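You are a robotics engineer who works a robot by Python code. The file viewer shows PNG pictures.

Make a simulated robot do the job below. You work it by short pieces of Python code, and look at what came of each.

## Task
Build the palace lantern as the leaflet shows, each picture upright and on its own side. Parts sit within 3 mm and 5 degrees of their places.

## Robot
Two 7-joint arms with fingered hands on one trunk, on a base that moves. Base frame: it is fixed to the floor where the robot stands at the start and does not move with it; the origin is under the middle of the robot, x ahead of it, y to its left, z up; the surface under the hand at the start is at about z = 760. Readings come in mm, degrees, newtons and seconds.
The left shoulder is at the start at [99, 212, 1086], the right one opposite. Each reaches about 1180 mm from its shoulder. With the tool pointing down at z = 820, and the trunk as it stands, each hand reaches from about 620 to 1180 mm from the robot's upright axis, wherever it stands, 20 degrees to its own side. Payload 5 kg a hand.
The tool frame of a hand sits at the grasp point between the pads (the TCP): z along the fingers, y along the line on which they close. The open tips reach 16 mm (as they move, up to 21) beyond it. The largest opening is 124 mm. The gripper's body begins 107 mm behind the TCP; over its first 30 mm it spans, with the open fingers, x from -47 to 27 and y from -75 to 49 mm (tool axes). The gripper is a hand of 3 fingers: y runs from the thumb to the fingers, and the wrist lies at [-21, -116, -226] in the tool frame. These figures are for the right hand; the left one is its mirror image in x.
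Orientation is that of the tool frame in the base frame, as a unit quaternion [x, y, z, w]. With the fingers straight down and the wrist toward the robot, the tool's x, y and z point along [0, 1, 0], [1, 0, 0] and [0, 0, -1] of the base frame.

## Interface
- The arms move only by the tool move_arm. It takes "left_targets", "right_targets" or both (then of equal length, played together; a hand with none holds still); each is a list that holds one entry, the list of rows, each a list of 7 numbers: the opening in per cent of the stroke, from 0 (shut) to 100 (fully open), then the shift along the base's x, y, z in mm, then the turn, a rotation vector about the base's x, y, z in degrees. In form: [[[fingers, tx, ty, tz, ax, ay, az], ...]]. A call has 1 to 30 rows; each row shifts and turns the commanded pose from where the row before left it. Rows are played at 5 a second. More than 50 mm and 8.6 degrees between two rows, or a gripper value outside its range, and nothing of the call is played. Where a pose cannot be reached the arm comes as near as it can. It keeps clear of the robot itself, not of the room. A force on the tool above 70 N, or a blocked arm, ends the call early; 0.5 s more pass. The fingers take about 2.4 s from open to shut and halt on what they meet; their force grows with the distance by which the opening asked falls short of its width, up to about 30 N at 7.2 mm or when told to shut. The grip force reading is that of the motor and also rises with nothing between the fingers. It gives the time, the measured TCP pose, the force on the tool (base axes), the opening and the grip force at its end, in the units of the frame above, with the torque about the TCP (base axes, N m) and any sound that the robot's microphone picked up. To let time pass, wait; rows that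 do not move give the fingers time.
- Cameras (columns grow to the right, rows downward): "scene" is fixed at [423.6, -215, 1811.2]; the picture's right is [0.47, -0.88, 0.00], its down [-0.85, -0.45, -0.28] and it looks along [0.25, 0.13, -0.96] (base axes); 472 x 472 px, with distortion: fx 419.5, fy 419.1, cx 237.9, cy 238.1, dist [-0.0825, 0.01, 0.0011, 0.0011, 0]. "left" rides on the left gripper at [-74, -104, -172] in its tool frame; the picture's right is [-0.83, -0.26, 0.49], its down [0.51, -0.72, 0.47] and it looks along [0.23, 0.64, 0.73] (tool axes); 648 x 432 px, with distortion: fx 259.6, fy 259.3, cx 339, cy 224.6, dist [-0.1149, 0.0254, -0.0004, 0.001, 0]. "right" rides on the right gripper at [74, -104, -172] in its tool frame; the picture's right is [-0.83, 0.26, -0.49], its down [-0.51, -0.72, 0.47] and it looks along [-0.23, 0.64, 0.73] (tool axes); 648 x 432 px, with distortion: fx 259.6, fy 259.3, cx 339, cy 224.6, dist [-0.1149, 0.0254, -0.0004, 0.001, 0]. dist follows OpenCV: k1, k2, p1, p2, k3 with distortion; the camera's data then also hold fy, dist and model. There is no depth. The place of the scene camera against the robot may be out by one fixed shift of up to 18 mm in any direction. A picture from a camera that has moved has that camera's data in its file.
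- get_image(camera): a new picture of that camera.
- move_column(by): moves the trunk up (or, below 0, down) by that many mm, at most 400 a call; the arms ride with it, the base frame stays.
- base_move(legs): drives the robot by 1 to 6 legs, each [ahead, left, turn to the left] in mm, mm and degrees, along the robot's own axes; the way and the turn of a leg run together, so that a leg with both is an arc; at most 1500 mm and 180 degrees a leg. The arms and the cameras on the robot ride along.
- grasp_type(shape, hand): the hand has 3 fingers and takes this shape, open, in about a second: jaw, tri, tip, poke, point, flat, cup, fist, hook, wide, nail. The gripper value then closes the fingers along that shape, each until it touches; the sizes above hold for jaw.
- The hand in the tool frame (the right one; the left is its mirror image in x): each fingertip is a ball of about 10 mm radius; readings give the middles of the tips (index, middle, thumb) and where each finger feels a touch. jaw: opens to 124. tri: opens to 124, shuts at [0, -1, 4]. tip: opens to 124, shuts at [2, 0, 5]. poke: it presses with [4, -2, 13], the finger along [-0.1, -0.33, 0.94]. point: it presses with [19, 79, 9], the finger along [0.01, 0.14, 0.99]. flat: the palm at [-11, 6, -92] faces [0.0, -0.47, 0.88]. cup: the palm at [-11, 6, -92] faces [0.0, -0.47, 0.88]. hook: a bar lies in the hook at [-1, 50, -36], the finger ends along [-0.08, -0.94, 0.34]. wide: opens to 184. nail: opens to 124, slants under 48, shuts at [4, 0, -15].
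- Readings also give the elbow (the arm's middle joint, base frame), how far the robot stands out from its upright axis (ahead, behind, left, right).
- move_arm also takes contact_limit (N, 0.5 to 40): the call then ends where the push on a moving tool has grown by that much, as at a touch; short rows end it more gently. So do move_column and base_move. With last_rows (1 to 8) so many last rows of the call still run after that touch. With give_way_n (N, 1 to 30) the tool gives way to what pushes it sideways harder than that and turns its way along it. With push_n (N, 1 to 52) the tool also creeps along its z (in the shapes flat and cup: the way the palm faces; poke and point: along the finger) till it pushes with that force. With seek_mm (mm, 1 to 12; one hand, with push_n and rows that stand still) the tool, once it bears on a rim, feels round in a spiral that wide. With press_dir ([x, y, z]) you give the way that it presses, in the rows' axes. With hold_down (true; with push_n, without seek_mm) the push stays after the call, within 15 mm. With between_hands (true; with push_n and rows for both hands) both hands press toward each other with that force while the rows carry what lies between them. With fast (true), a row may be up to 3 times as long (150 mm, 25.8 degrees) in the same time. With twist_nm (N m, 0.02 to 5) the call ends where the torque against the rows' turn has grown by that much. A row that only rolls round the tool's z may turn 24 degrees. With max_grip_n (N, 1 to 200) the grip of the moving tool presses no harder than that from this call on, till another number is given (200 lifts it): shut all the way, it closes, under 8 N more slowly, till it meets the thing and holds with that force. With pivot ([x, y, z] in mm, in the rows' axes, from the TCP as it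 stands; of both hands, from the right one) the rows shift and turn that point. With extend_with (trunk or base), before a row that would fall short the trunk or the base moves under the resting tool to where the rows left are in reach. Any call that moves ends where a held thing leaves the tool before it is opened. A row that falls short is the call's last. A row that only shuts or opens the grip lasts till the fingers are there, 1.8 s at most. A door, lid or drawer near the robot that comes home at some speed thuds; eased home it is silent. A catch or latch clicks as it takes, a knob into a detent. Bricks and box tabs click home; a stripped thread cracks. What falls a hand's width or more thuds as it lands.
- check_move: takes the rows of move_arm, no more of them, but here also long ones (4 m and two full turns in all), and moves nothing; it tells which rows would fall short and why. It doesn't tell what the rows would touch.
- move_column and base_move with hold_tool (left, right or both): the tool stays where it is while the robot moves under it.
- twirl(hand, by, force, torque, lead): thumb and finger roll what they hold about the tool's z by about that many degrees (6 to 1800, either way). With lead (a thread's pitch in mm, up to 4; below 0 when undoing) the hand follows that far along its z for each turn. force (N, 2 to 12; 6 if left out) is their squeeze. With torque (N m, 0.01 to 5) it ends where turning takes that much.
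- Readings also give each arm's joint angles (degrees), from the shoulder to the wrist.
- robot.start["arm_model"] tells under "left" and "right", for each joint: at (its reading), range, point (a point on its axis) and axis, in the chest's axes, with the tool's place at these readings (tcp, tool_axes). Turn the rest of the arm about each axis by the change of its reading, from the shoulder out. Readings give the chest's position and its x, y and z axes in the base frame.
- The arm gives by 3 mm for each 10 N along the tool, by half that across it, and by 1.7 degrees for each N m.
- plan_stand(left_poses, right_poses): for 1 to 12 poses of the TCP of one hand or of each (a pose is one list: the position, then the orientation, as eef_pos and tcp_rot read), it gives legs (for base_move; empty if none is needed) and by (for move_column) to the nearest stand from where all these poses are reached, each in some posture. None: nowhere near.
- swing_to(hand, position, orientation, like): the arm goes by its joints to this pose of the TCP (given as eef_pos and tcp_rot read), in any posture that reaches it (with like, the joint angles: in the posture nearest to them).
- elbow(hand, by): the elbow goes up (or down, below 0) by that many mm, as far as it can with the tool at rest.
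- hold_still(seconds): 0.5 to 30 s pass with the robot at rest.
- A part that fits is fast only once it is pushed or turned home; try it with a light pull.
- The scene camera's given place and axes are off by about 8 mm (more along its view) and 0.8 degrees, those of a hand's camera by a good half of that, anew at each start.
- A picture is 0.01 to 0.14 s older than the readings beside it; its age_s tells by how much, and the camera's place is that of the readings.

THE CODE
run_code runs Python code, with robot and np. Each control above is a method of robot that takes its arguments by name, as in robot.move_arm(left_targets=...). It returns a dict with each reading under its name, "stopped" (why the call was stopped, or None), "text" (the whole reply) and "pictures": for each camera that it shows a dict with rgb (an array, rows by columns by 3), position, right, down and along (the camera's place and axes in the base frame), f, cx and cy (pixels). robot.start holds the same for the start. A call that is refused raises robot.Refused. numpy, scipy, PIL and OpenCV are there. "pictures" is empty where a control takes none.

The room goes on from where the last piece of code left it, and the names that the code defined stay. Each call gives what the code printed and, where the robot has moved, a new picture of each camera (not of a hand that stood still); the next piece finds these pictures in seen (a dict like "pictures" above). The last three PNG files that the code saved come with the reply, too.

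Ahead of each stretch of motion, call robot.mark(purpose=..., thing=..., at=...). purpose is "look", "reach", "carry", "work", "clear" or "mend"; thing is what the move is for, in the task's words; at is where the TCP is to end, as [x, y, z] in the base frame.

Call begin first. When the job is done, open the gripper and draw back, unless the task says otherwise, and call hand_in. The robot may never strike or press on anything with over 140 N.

Request:
begin()

```text
The code runs in /workdir/runs/start0.
time_s: 0.0
left_eef_pos: [756.9, 345.3, 1036.4]
left_tcp_rot: [0.707, 0.708, 0.0, 0.001]
left_wrist_force: [0.5, -0.1, -0.3]
left_ft_torque: [-0.02, 0.0, 0.01]
left_width: 123.8
left_grip_force: 0.2
left_shape: jaw
left_fingertips: [[-8.3, 71.3, 3.8], [16.0, 70.6, 5.2], [-0.2, -71.8, 2.0]]
left_joint angles: [92.9, 43.2, -16.3, 109.4, 50.0, -111.3, 26.9]
left_elbow: [414.7, 530.3, 920.1]
right_eef_pos: [686.6, -388.0, 1085.0]
right_tcp_rot: [0.707, 0.707, 0.0, 0.0]
right_wrist_force: [-0.1, 0.6, 0.2]
right_ft_torque: [0.0, -0.03, 0.02]
right_width: 123.8
right_grip_force: 0.1
right_shape: jaw
right_fingertips: [[8.9, 70.5, 3.2], [-16.3, 71.8, 5.2], [-0.3, -71.6, 1.8]]
right_joint angles: [24.4, 119.5, 23.2, 114.5, 97.0, -56.0, 40.4]
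right_elbow: [182.1, -619.8, 1319.4]
trunk travel left (down, up): [-275.0, 288.0]
robot x, y, heading: [-1.6, 1.4, -0.1]
stands out: [852.0, 297.0, 627.0, 717.0]
chest position: [82.2, 0.1, 1097.2]
chest axes: [[0.8074, 0.0, -0.59], [0.0, 1.0, 0.0], [0.59, 0.0, 0.8074]]
at 0 s; pictures: scene, right, left
```

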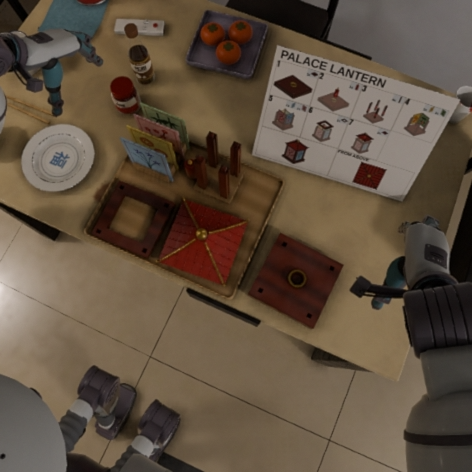

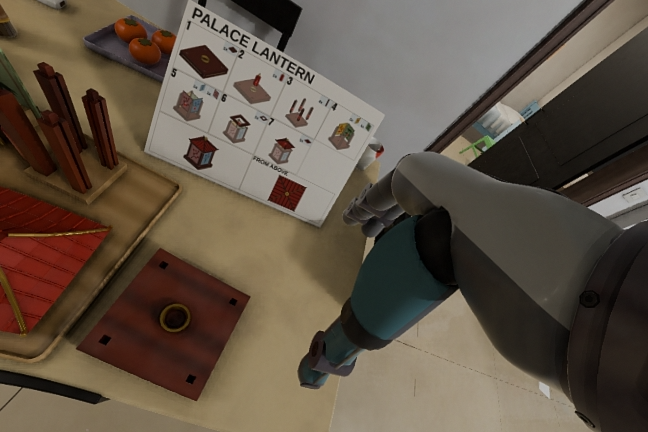

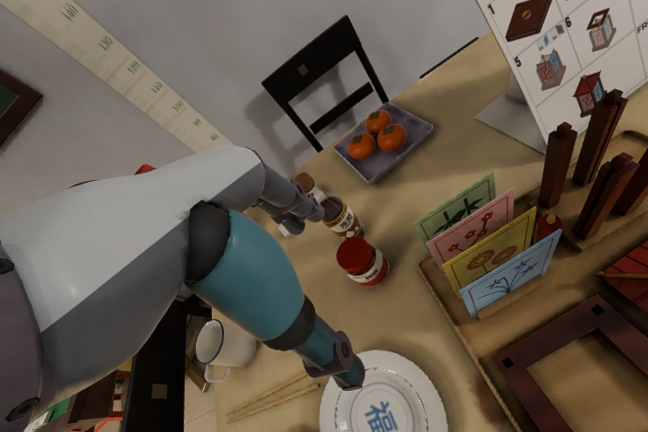

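```python
import cv2, os
from PIL import Image
print(os.getcwd())
S=robot.start
print(S.keys())
for k,p in S['pictures'].items():
    print(k,{a:(b if a!='rgb' else b.shape) for a,b in p.items()})
def crop(p,box,s,name):
    im=Image.fromarray(p['rgb'] if isinstance(p,dict) else p).crop(box)
    im=im.resize((int(im.width*s),int(im.height*s)),Image.BICUBIC); im.save(name); return im
P0=S['pictures']
crop(P0['scene'],(245,35,465,210),5,'a.png')
crop(P0['right'],(135,0,395,235),4.5,'b.png')
crop(P0['scene'],(75,80,360,340),4,'c.png')
print(S['arm_model'])
```

```text
/workdir/runs/start0
dict_keys(['stopped', 'text', 'time_s', 'left_eef_pos', 'left_tcp_rot', 'left_wrist_force', 'left_ft_torque', 'left_width', 'left_grip_force', 'left_shape', 'left_fingertips', 'left_joint angles', 'left_elbow', 'right_eef_pos', 'right_tcp_rot', 'right_wrist_force', 'right_ft_torque', 'right_width', 'right_grip_force', 'right_shape', 'right_fingertips', 'right_joint angles', 'right_elbow', 'trunk travel left (down, up)', 'robot x, y, heading', 'stands out', 'chest position', 'chest axes', 'pictures', 'arm_model'])
scene {'position': array([ 423.6, -215. , 1811.2]), 'right': array([ 0.4686, -0.8834,  0.    ]), 'down': array([-0.8483, -0.45  , -0.279 ]), 'along': array([ 0.2465,  0.1307, -0.9603]), 'f': 419.5, 'cx': 237.9, 'cy': 238.1, 'fy': 419.1, 'dist': array([-0.0825,  0.01  ,  0.0011,  0.0011,  0.    ]), 'model': 'radial', 'age_s': 0.026, 'rgb': (472, 472, 3)}
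right {'position': array([ 583. , -315.1, 1257.5]), 'right': array([ 0.261 , -0.83  ,  0.4929]), 'down': array([-0.7211, -0.5072, -0.4721]), 'along': array([ 0.6418, -0.2322, -0.7308]), 'f': 259.6, 'cx': 339.0, 'cy': 224.6, 'fy': 259.3, 'dist': array([-0.1149,  0.0254, -0.0004,  0.001 ,  0.    ]), 'model': 'radial', 'age_s': 0.036, 'rgb': (432, 648, 3)}
left {'position': array([ 652.8,  272.6, 1210.3]), 'right': array([-0.2619, -0.8301, -0.4923]), 'down': array([-0.7223,  0.5069, -0.4704]), 'along': array([ 0.6401,  0.2324, -0.7324]), 'f': 259.6, 'cx': 339.0, 'cy': 224.6, 'fy': 259.3, 'dist': array([-0.1149,  0.0254, -0.0004,  0.001 ,  0.    ]), 'model': 'radial', 'age_s': 0.032, 'rgb': (432, 648, 3)}
{'left': {'at': [92.87, 43.23, -16.35, 109.43, 49.97, -111.27, 26.91], 'range': [[-66.0, 170.0], [-23.0, 147.0], [-147.0, 147.0], [2.0, 144.0], [-164.0, 164.0], [-115.0, 115.0], [-172.0, 172.0]], 'point': [[20.0, 127.9, 0.0], [20.0, 211.7, 0.0], [124.4, 310.0, 5.2], [373.3, 532.1, 52.2], [384.7, 493.3, 192.3], [352.9, 366.8, 462.8], [405.6, 366.8, 446.9]], 'axis': [[0.0, -1.0, 0.0], [-0.0501, 0.0, 0.9987], [-0.7276, -0.685, -0.0365], [0.6706, -0.6991, -0.2482], [0.1058, 0.4212, -0.9008], [-0.1309, -0.892, -0.4326], [-0.957, -0.0002, 0.2902]], 'slides': [False, False, False, False, False, False, False], 'tcp': [579.4, 345.5, 349.0], 'tool_axes': [[-0.0004, 1.0, -0.0006], [0.8077, 0.0006, 0.5897], [0.5897, -0.0002, -0.8077]]}, 'right': {'at': [24.39, 119.49, 23.16, 114.51, 97.04, -56.03, 40.38], 'range': [[-66.0, 170.0], [-23.0, 147.0], [-147.0, 147.0], [2.0, 144.0], [-164.0, 164.0], [-115.0, 115.0], [-172.0, 172.0]], 'point': [[20.0, -128.0, 0.0], [20.0, -211.7, 0.0], [-9.2, -336.7, 64.3], [-52.3, -621.2, 239.3], [52.9, -570.8, 326.9], [268.3, -409.5, 460.0], [321.0, -409.5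, 444.0]], 'axis': [[0.0, -1.0, 0.0], [-0.9107, 0.0, -0.413], [-0.2033, -0.8705, 0.4483], [-0.6888, 0.4525, 0.5664], [0.7175, 0.5374, 0.4432], [0.1875, -0.7618, 0.6201], [0.9573, 0.0002, -0.2892]], 'slides': [False, False, False, False, False, False, False], 'tcp': [494.9, -388.1, 346.3], 'tool_axes': [[-0.0002, 1.0, 0.0001], [0.8071, 0.0001, 0.5905], [0.5905, 0.0001, -0.8071]]}}
at 0 s; pictures: a.png, b.png, c.png
```

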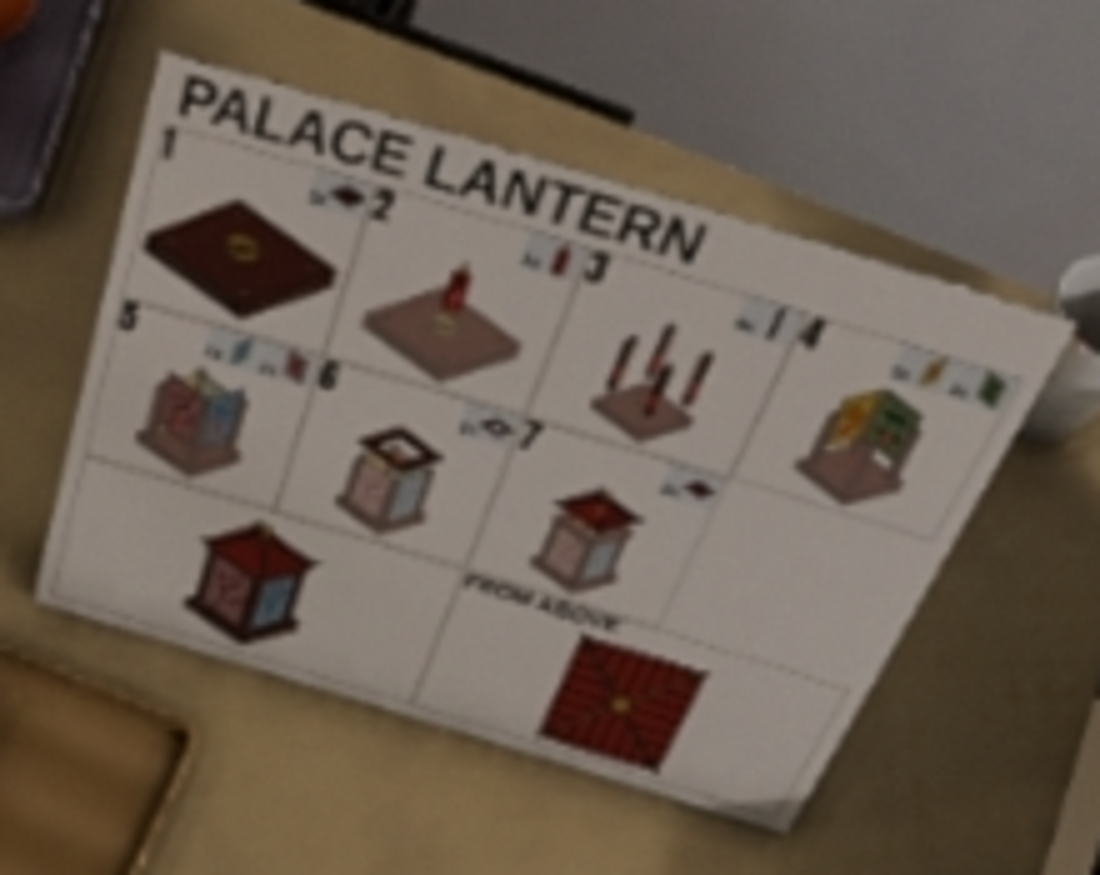

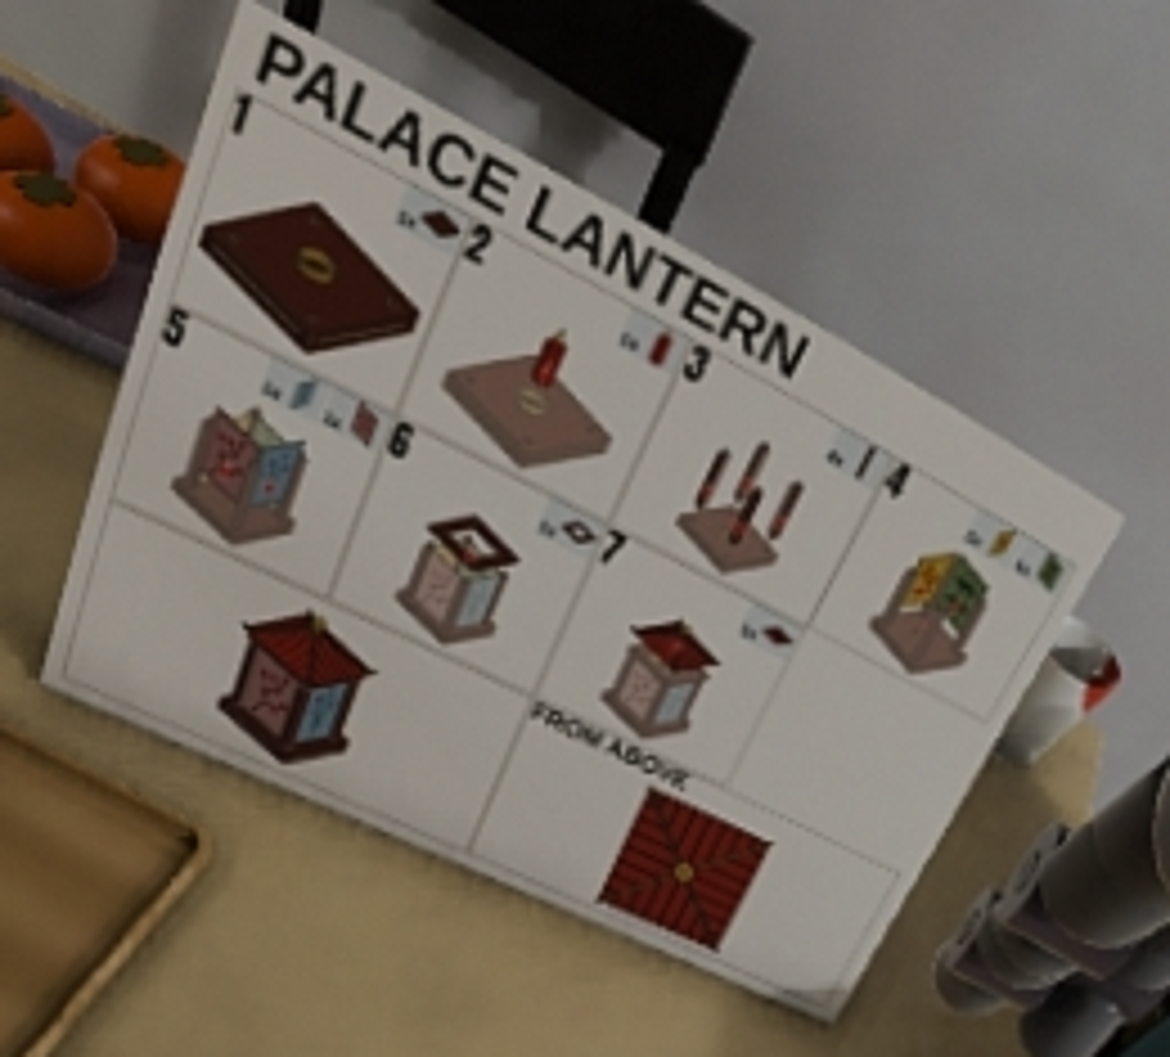

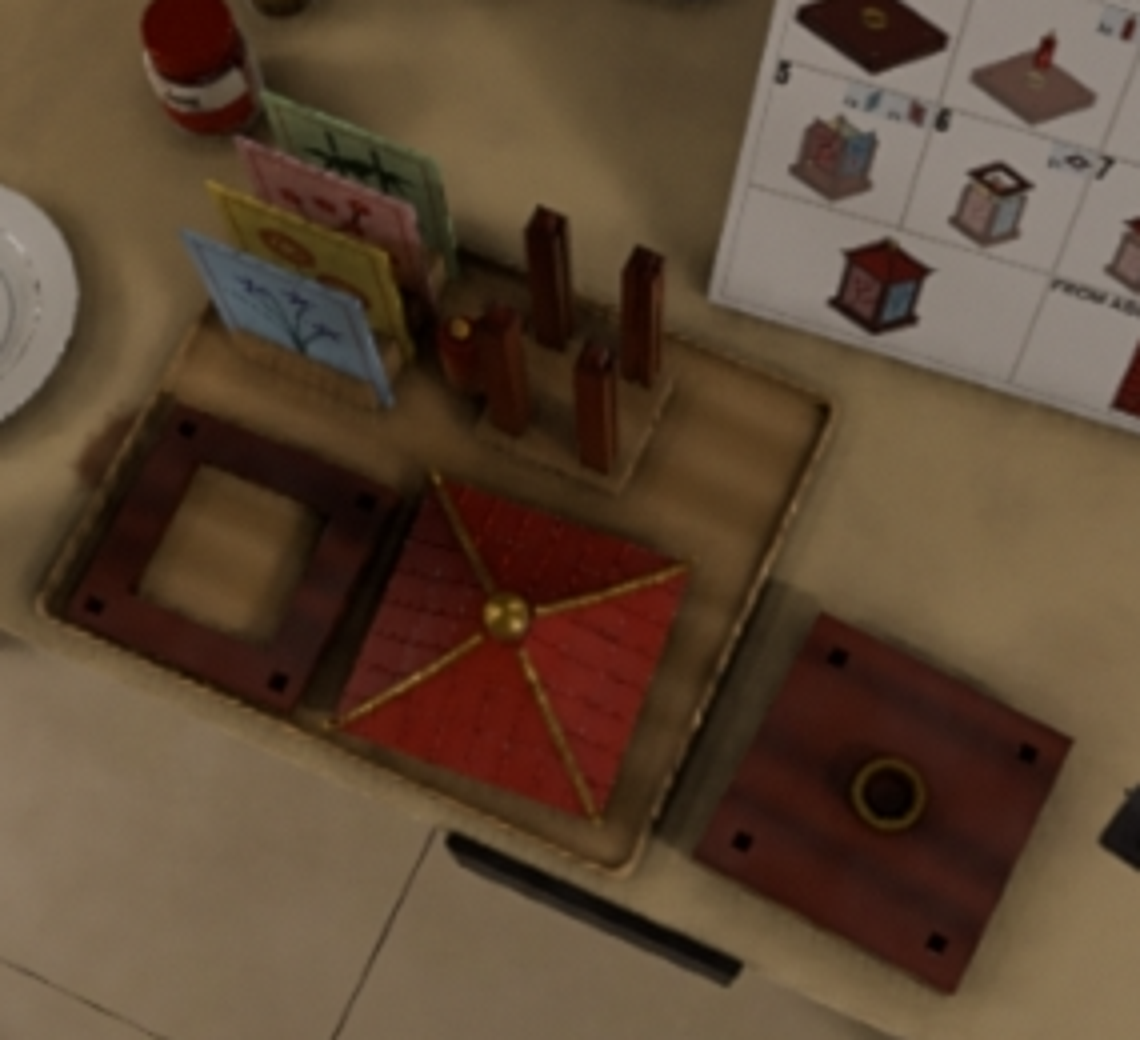

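```python
def avg(cam,n=8):
    ims=[];p=None
    for i in range(n):
        r=robot.get_image(camera=cam); p=r['pictures'][cam]; ims.append(p['rgb'].astype(float))
    q=dict(p); q['rgb']=np.clip(np.mean(ims,0)+0.5,0,255).astype(np.uint8); q['f32']=np.mean(ims,0); q['sd']=np.std(ims,0).mean(); return q
A0={c:avg(c) for c in ['scene','left','right']}
print([A0[c]['sd'] for c in A0])
def gam(p,g=0.6):
    a=p['f32'] if 'f32' in p else p['rgb'].astype(float)
    return (255*np.clip(a/255*1.15,0,1)**g).astype(np.uint8)
crop(gam(A0['right']),(0,40,150,220),7,'a.png')
crop(gam(A0['left']),(400,75,648,340),4.5,'b.png')
crop(gam(A0['right']),(60,230,270,420),5.5,'c.png')
```

```text
[np.float64(0.6892586748129758), np.float64(2.7505887857343567), np.float64(4.365799570131103)]
at 0 s; pictures: a.png, b.png, c.png
```

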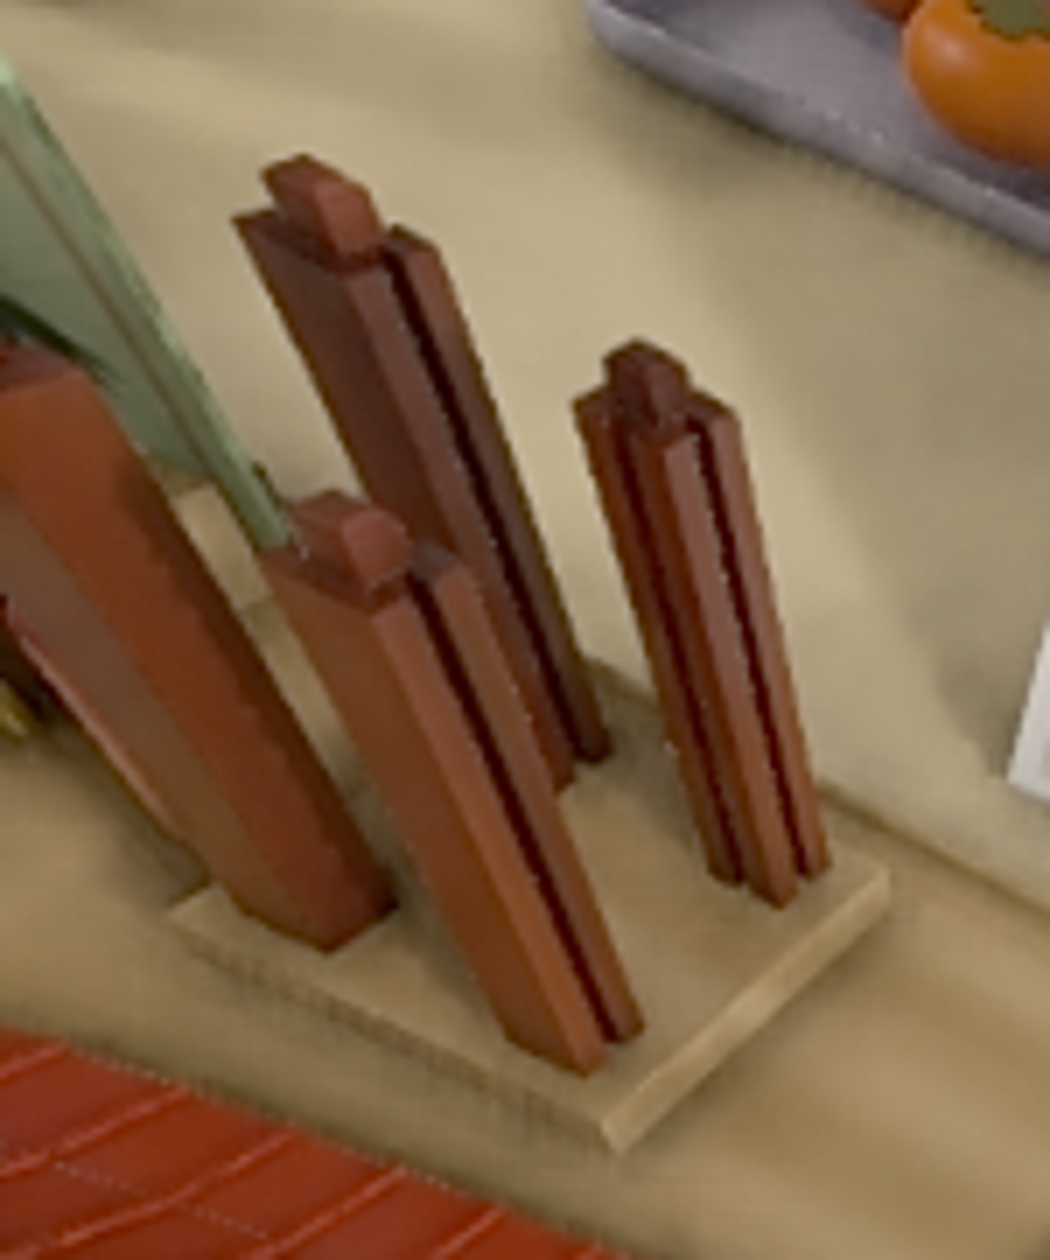

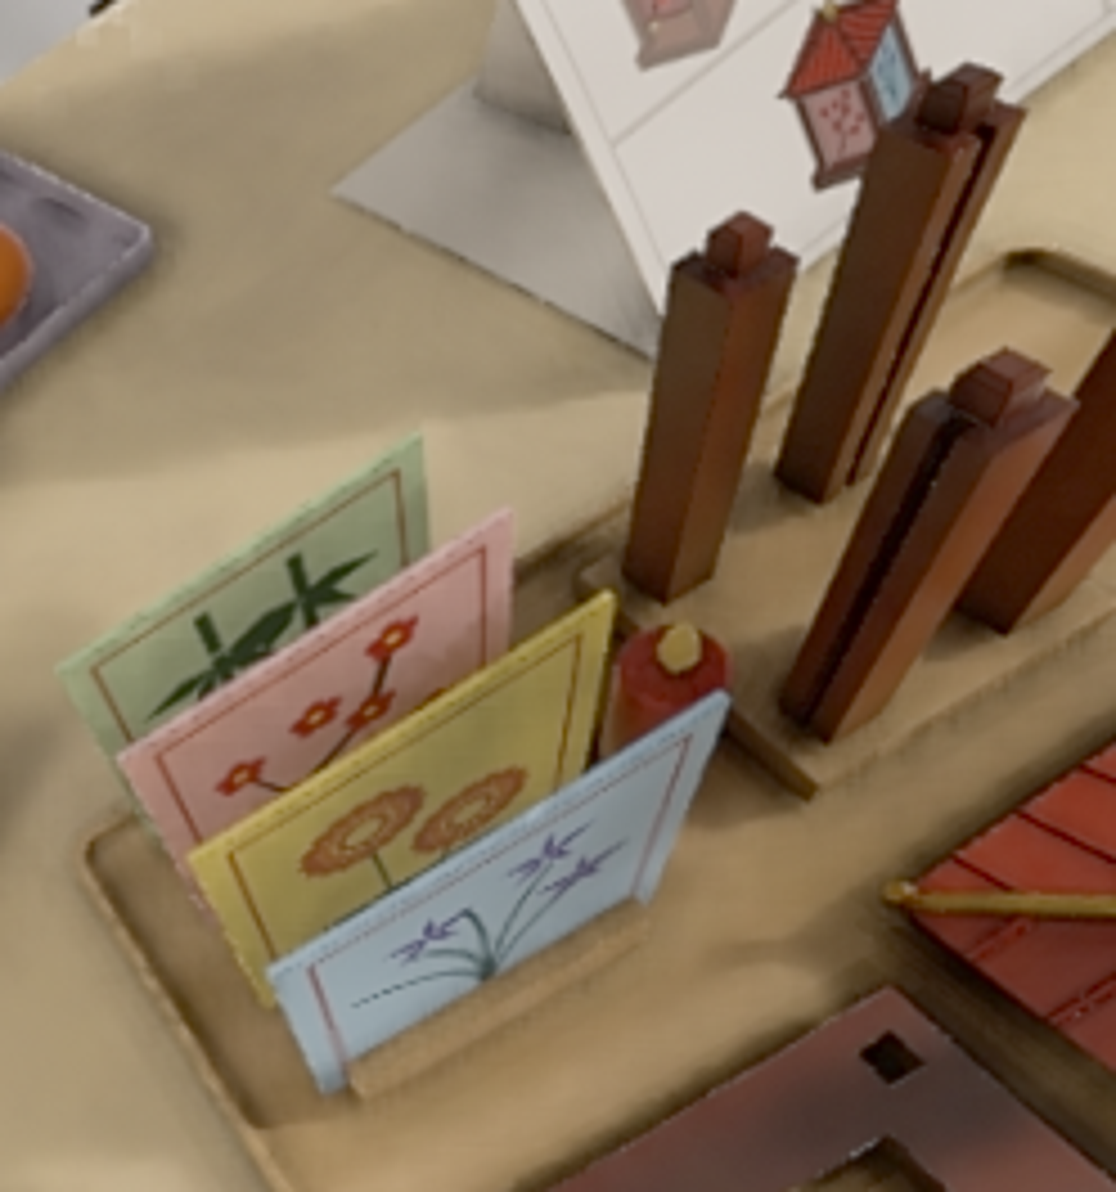

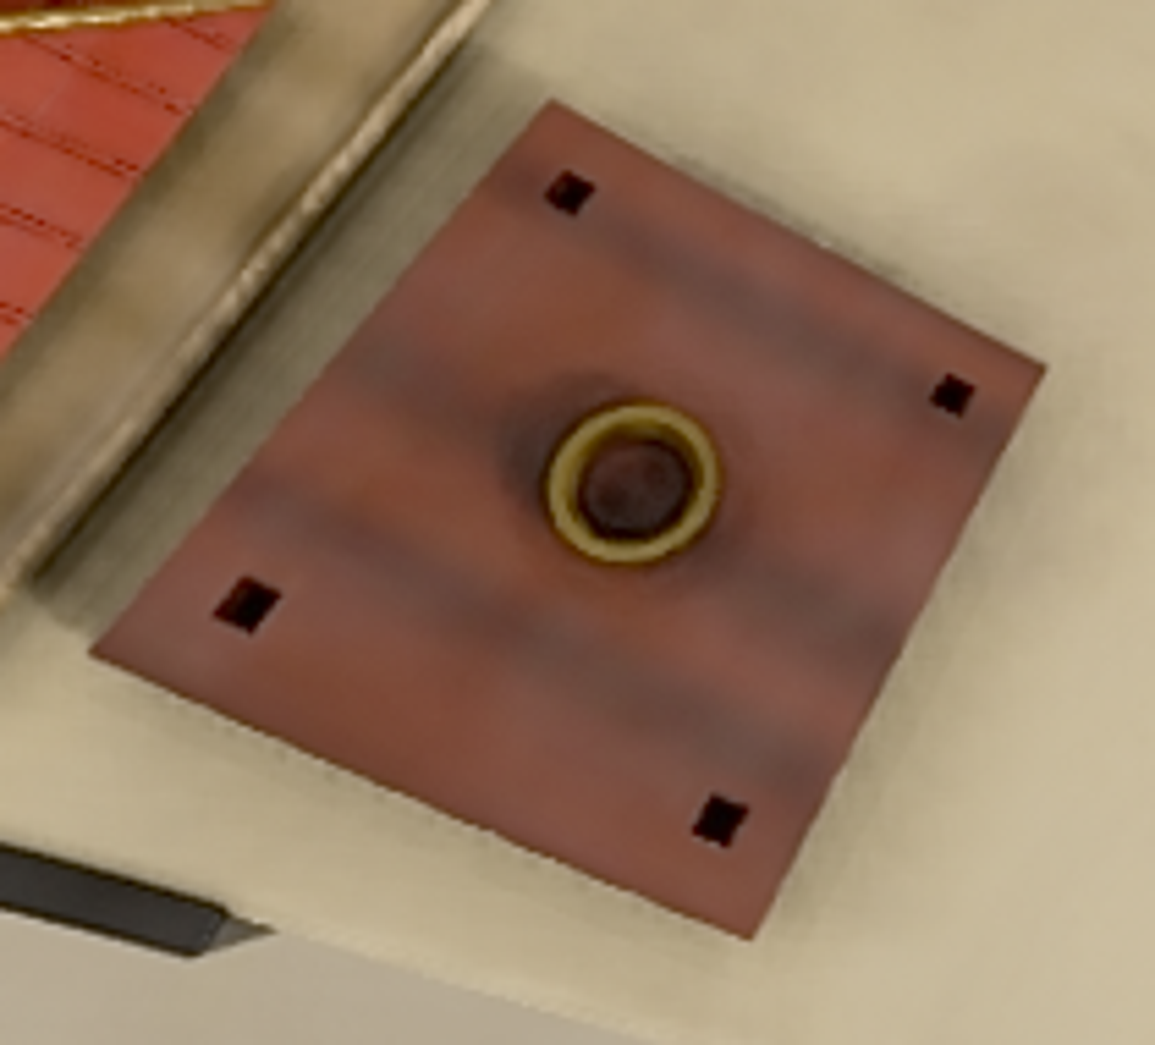

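```python
from scipy.spatial.transform import Rotation as Rot
from scipy.optimize import least_squares
np.set_printoptions(precision=2,suppress=True,linewidth=160)
def Kof(p): return np.array([[p['f'],0,p['cx']],[0,p['fy'],p['cy']],[0,0,1.]])
def Rof(p):
    R=np.array([p['right'],p['down'],p['along']],float); u,s,v=np.linalg.svd(R); return u@v
def undist(p,uv):
    uv=np.array(uv,float).reshape(-1,1,2)
    return cv2.undistortPointsIter(uv,Kof(p),np.array(p['dist']),None,None,(cv2.TERM_CRITERIA_COUNT,50,0)).reshape(-1,2)
def ray(p,uv):
    n=undist(p,uv); d=np.c_[n,np.ones(len(n))]@Rof(p); return d/np.linalg.norm(d,axis=1)[:,None]
def proj(p,X):
    X=np.array(X,float).reshape(-1,3); c=(X-p['position'])@Rof(p).T
    x=c[:,0]/c[:,2];y=c[:,1]/c[:,2];k1,k2,p1,p2,k3=p['dist'];r2=x*x+y*y
    f=1+k1*r2+k2*r2**2+k3*r2**3
    xd=x*f+2*p1*x*y+p2*(r2+2*x*x); yd=y*f+p1*(r2+2*y*y)+2*p2*x*y
    return np.c_[p['f']*xd+p['cx'],p['fy']*yd+p['cy']]
def onz(p,uv,z):
    d=ray(p,uv); t=(z-p['position'][2])/d[:,2]; return p['position']+d*t[:,None]
def tri(obs):
    A=np.zeros((3,3));b=np.zeros(3);L=[]
    for p,uv in obs:
        d=ray(p,uv)[0];M=np.eye(3)-np.outer(d,d);A+=M;b+=M@p['position'];L.append((M,p['position']))
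    X=np.linalg.solve(A,b); return X,[float(np.linalg.norm(M@(X-o))) for M,o in L]
def c2p(box,s,xy):
    xy=np.array(xy,float); return (xy+0.5)/s-0.5+np.array(box[:2])
def rect(p,corners,W,H,img=None):
    n=undist(p,corners).astype(np.float32)
    Hm=cv2.getPerspectiveTransform(np.float32([[0,0],[W,0],[W,H],[0,H]]),n)
    g=np.stack(np.meshgrid(np.arange(W),np.arange(H)),-1).reshape(-1,1,2).astype(np.float32)
    q=cv2.perspectiveTransform(g,Hm).reshape(-1,2)
    X=np.c_[q,np.ones(len(q))]@Rof(p)*100+p['position']
    uv=proj(p,X).reshape(H,W,2).astype(np.float32)
    return cv2.remap(gam(p,0.8) if img is None else img,uv[...,0],uv[...,1],cv2.INTER_CUBIC)
c=c2p((135,0),4.5,[[245,-8],[1124,517],[832,1022],[42,682]])
Image.fromarray(rect(A0['right'],c,1500,1200)).save('a.png')
c=c2p((245,35),5,[[162,50],[1075,322],[787,832],[36,598]])
Image.fromarray(rect(A0['scene'],c,1500,1200)).save('b.png')
crop(gam(A0['left']),(470,0,648,150),6,'c.png')
```

```text
at 0 s; pictures: a.png, b.png, c.png
```

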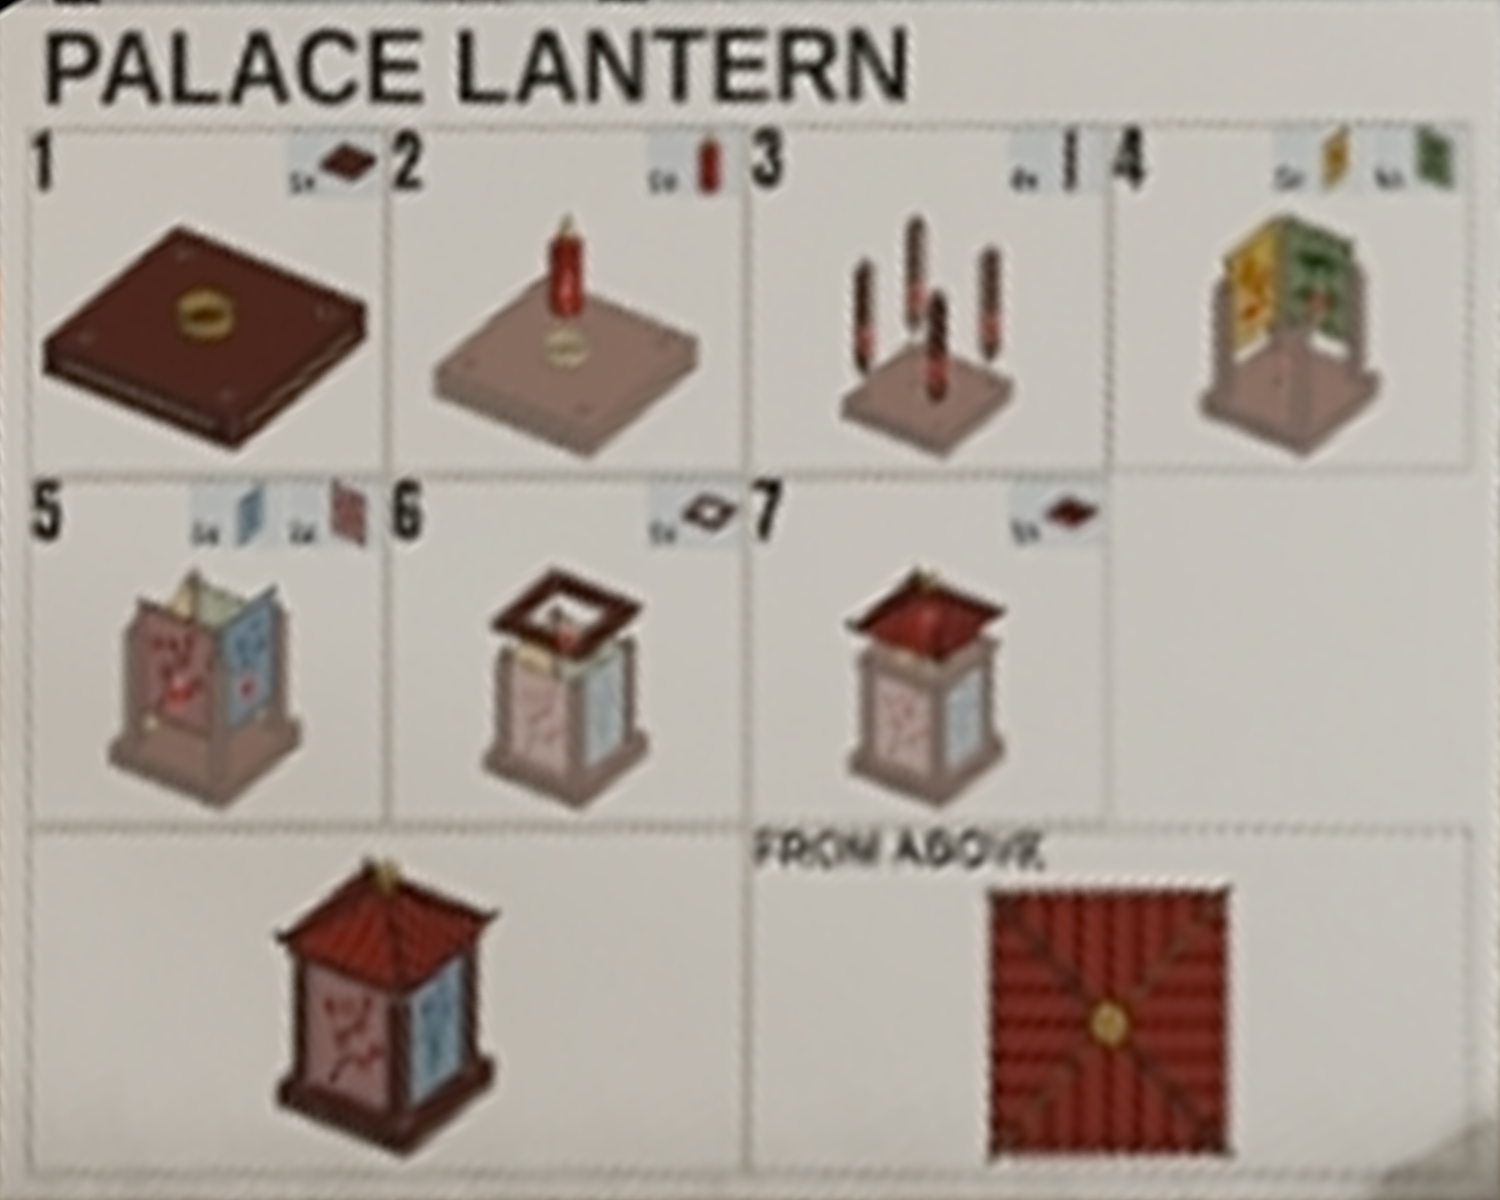

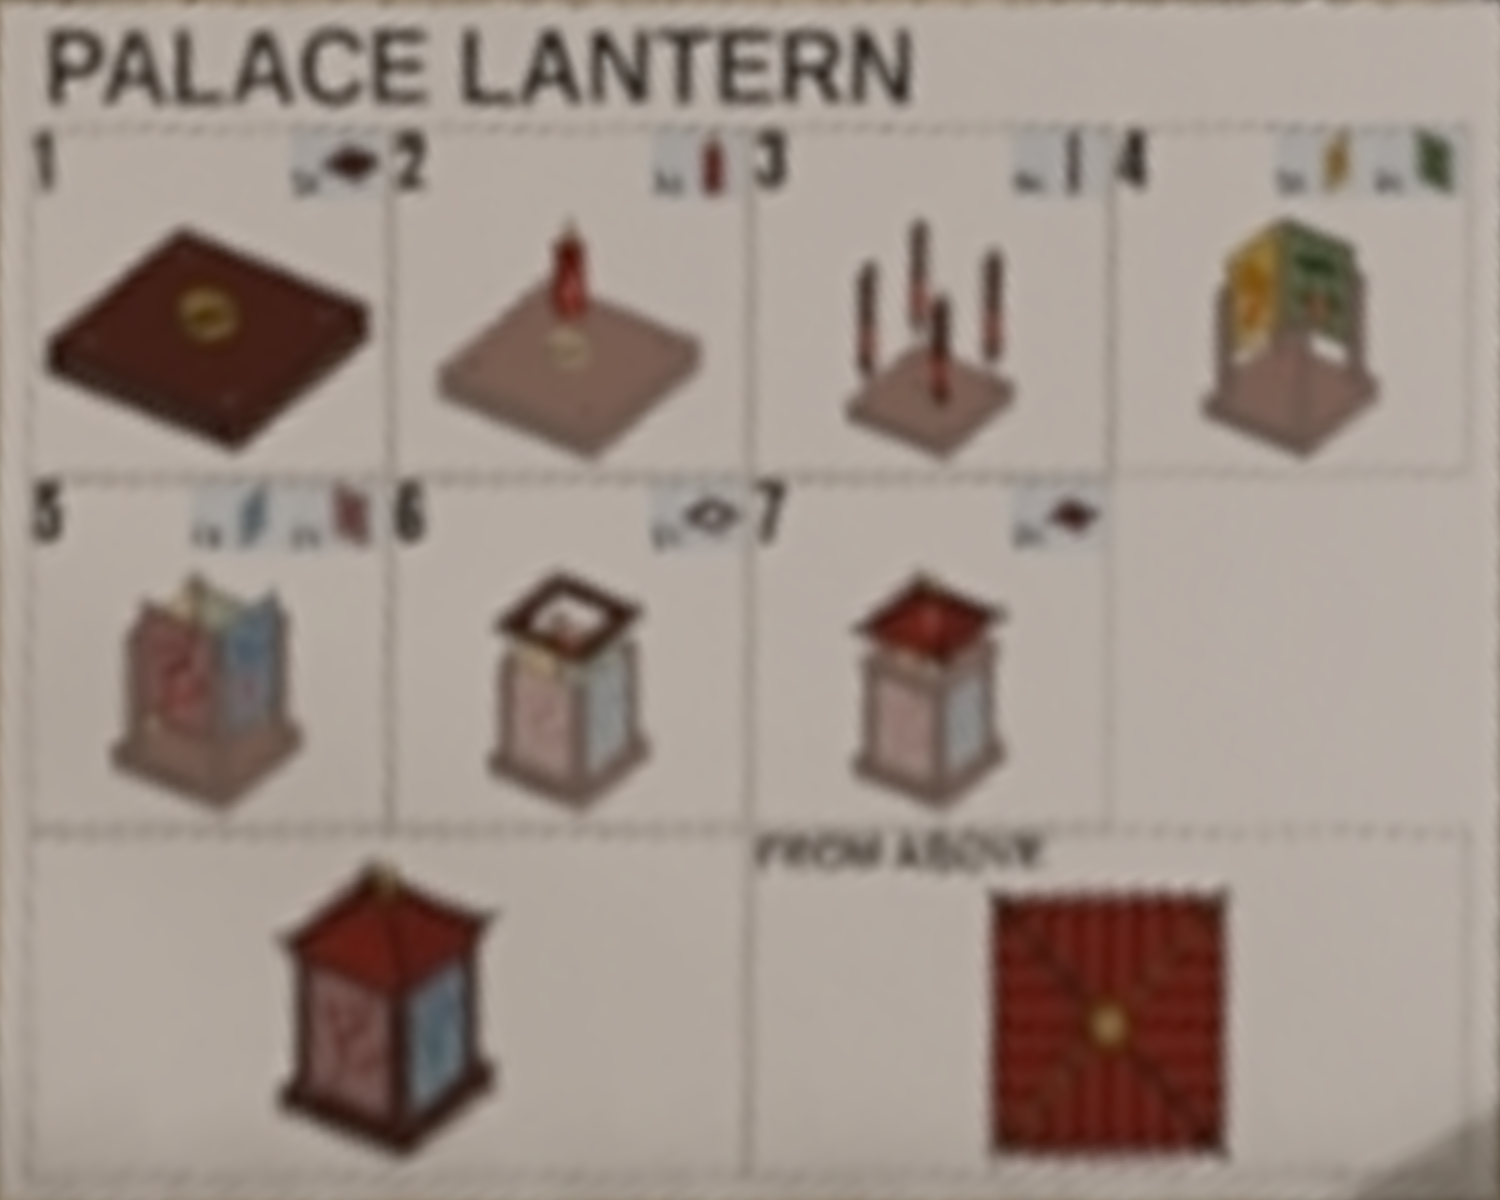

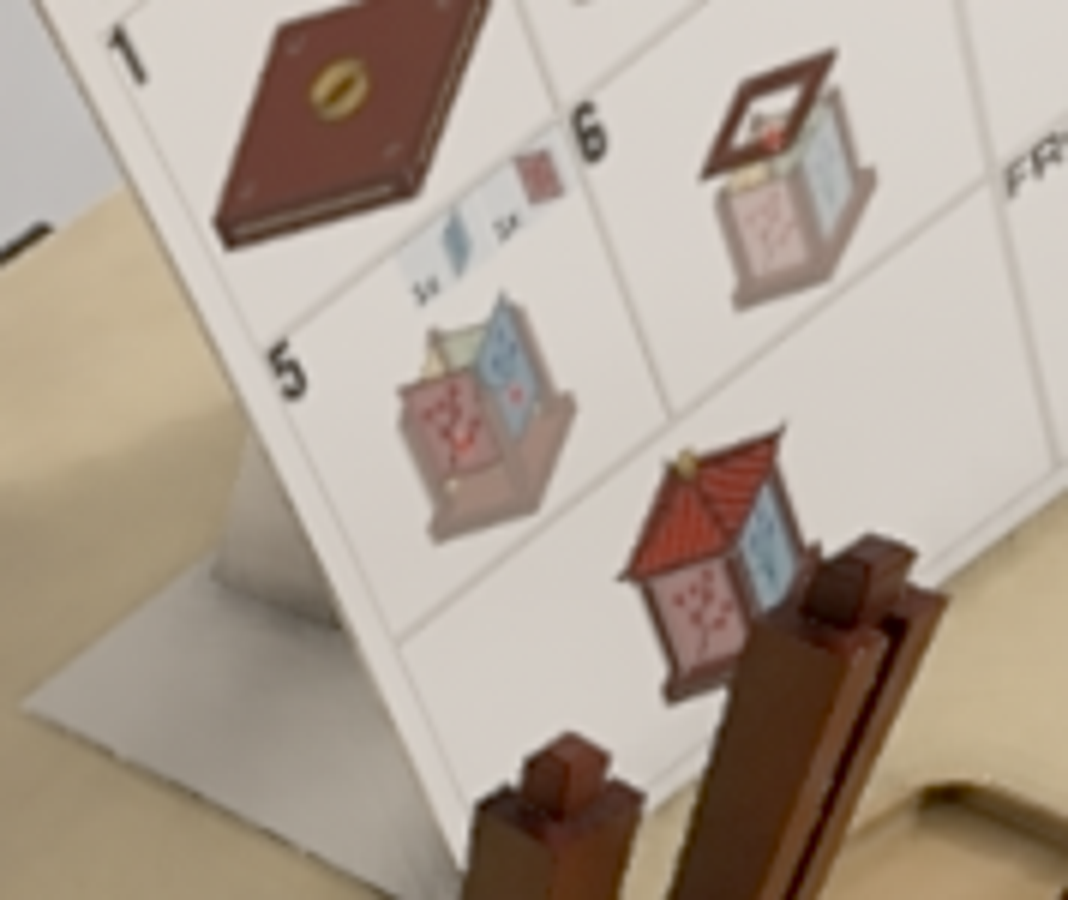

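```python
def grid(p,box,s,name,g=0.6,step=10,pts=None,img=None):
    im=Image.fromarray(gam(p,g) if img is None else img).crop(box); im=im.resize((int(im.width*s),int(im.height*s)),Image.BICUBIC)
    a=np.array(im)
    for x in range((box[0]//step+1)*step,box[2],step):
        X=int(round((x-box[0]+0.5)*s-0.5)); cv2.line(a,(X,0),(X,10),(0,255,255),1); cv2.putText(a,str(x),(X-12,22),0,0.4,(0,255,255),1)
    for y in range((box[1]//step+1)*step,box[3],step):
        Y=int(round((y-box[1]+0.5)*s-0.5)); cv2.line(a,(0,Y),(10,Y),(0,255,255),1); cv2.putText(a,str(y),(12,Y+4),0,0.4,(0,255,255),1)
    if pts is not None:
        for u,v in pts:
            cv2.drawMarker(a,(int(round((u-box[0]+0.5)*s-0.5)),int(round((v-box[1]+0.5)*s-0.5))),(0,255,0),cv2.MARKER_CROSS,9,1)
    Image.fromarray(a).save(name); return a
grid(A0['scene'],(110,90,250,210),9,'a.png')
grid(A0['scene'],(80,170,260,305),7,'b.png')
grid(A0['scene'],(235,220,355,340),9,'c.png')
```

```text
at 0 s; pictures: a.png, b.png, c.png
```

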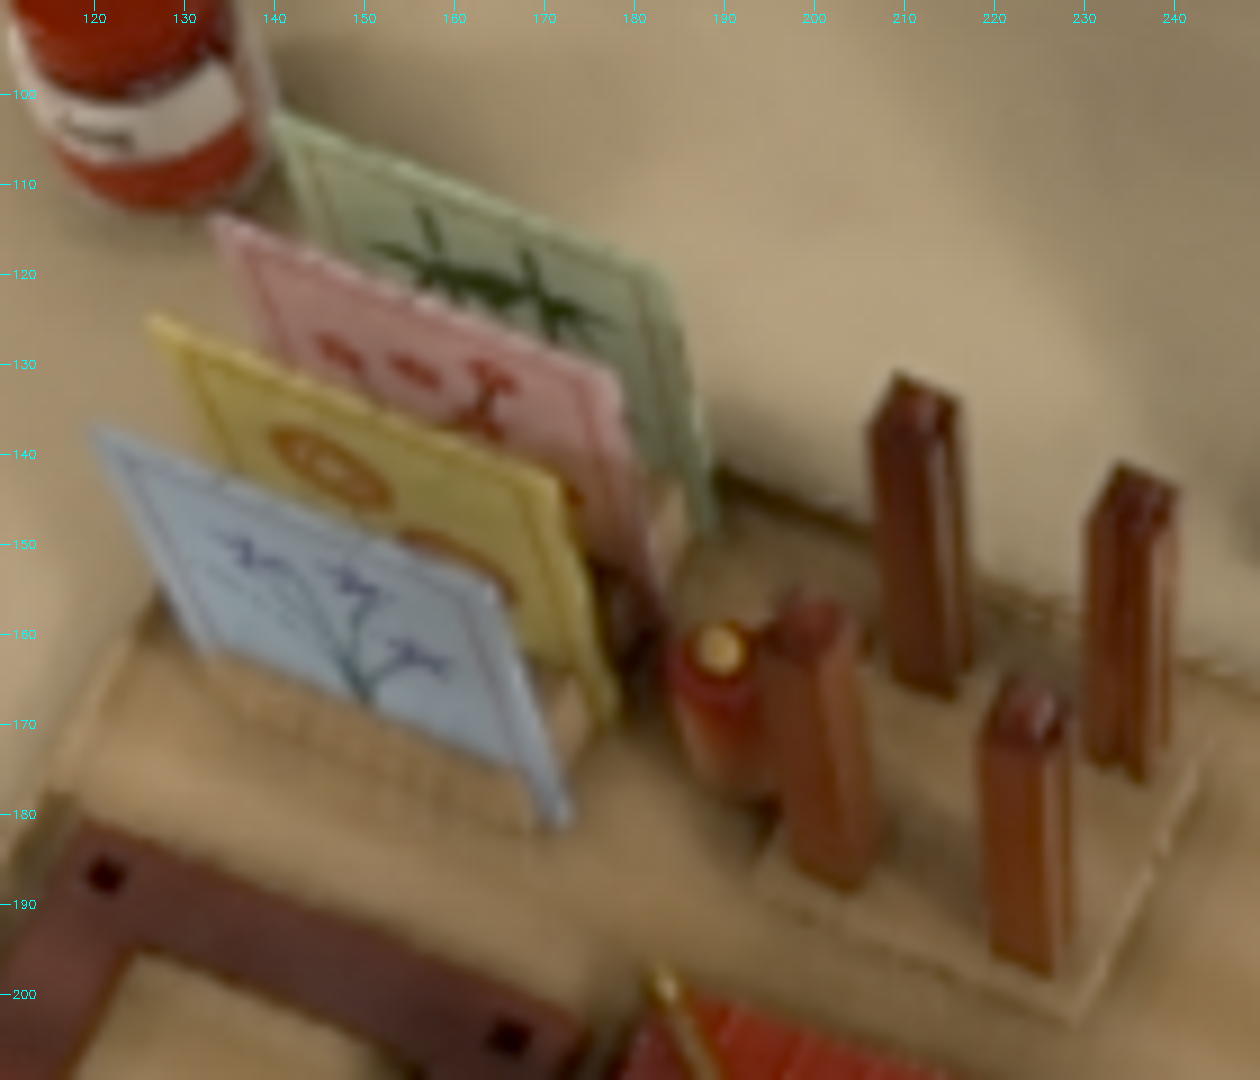

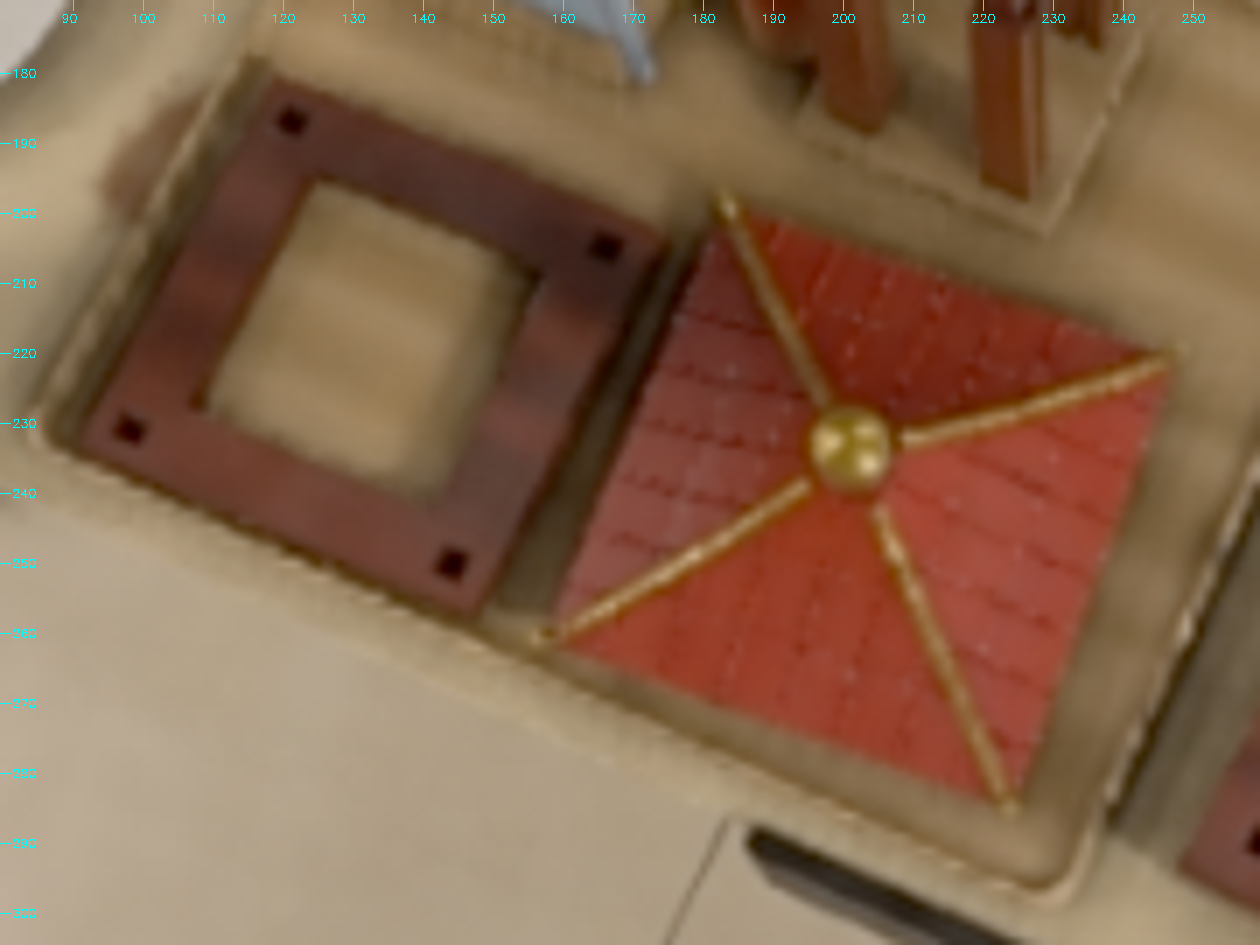

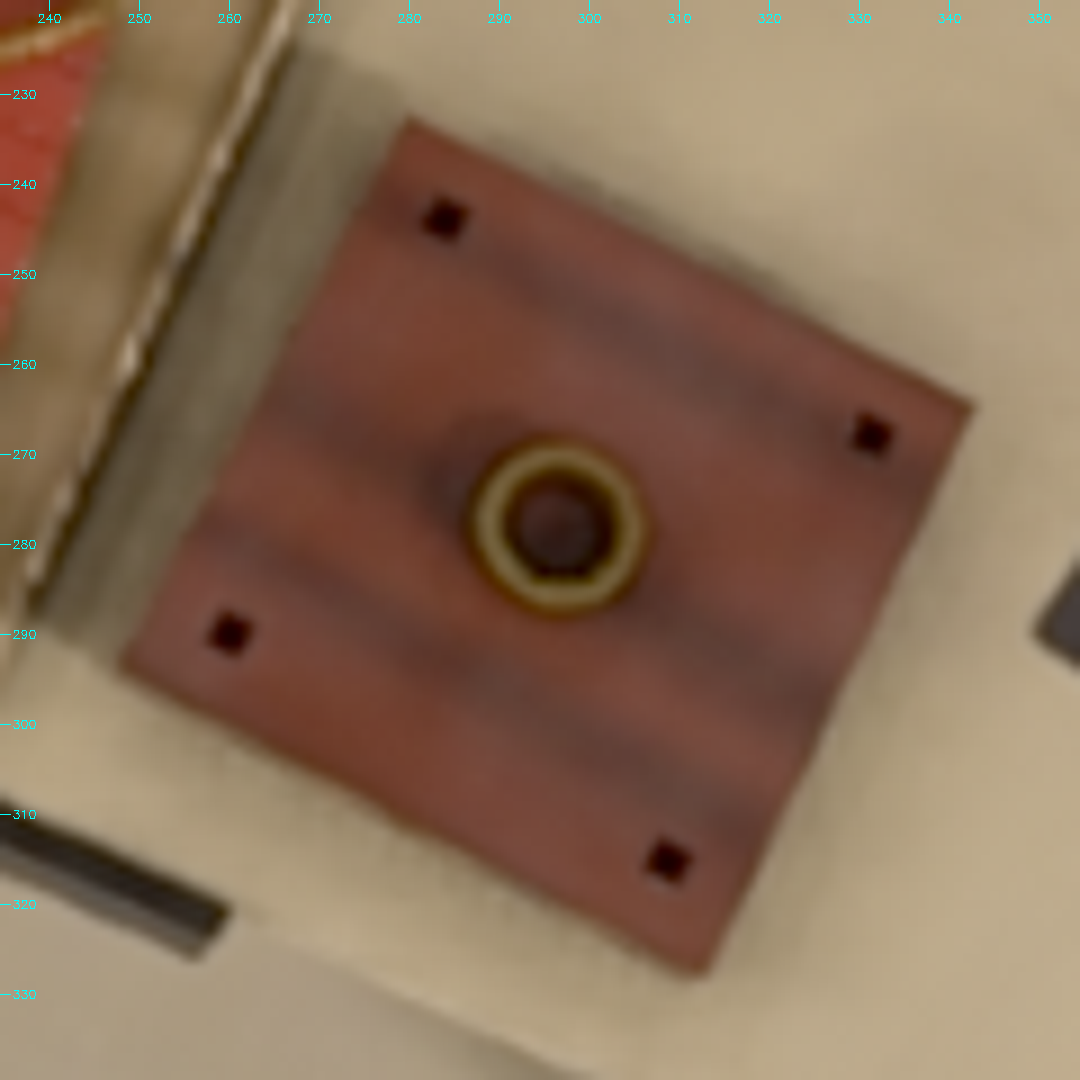

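```python
grid(A0['right'],(0,160,200,380),5,'a.png')
grid(A0['left'],(470,220,648,432),5,'b.png')
grid(A0['left'],(500,80,648,260),7,'c.png')
```

```text
at 0 s; pictures: a.png, b.png, c.png
```

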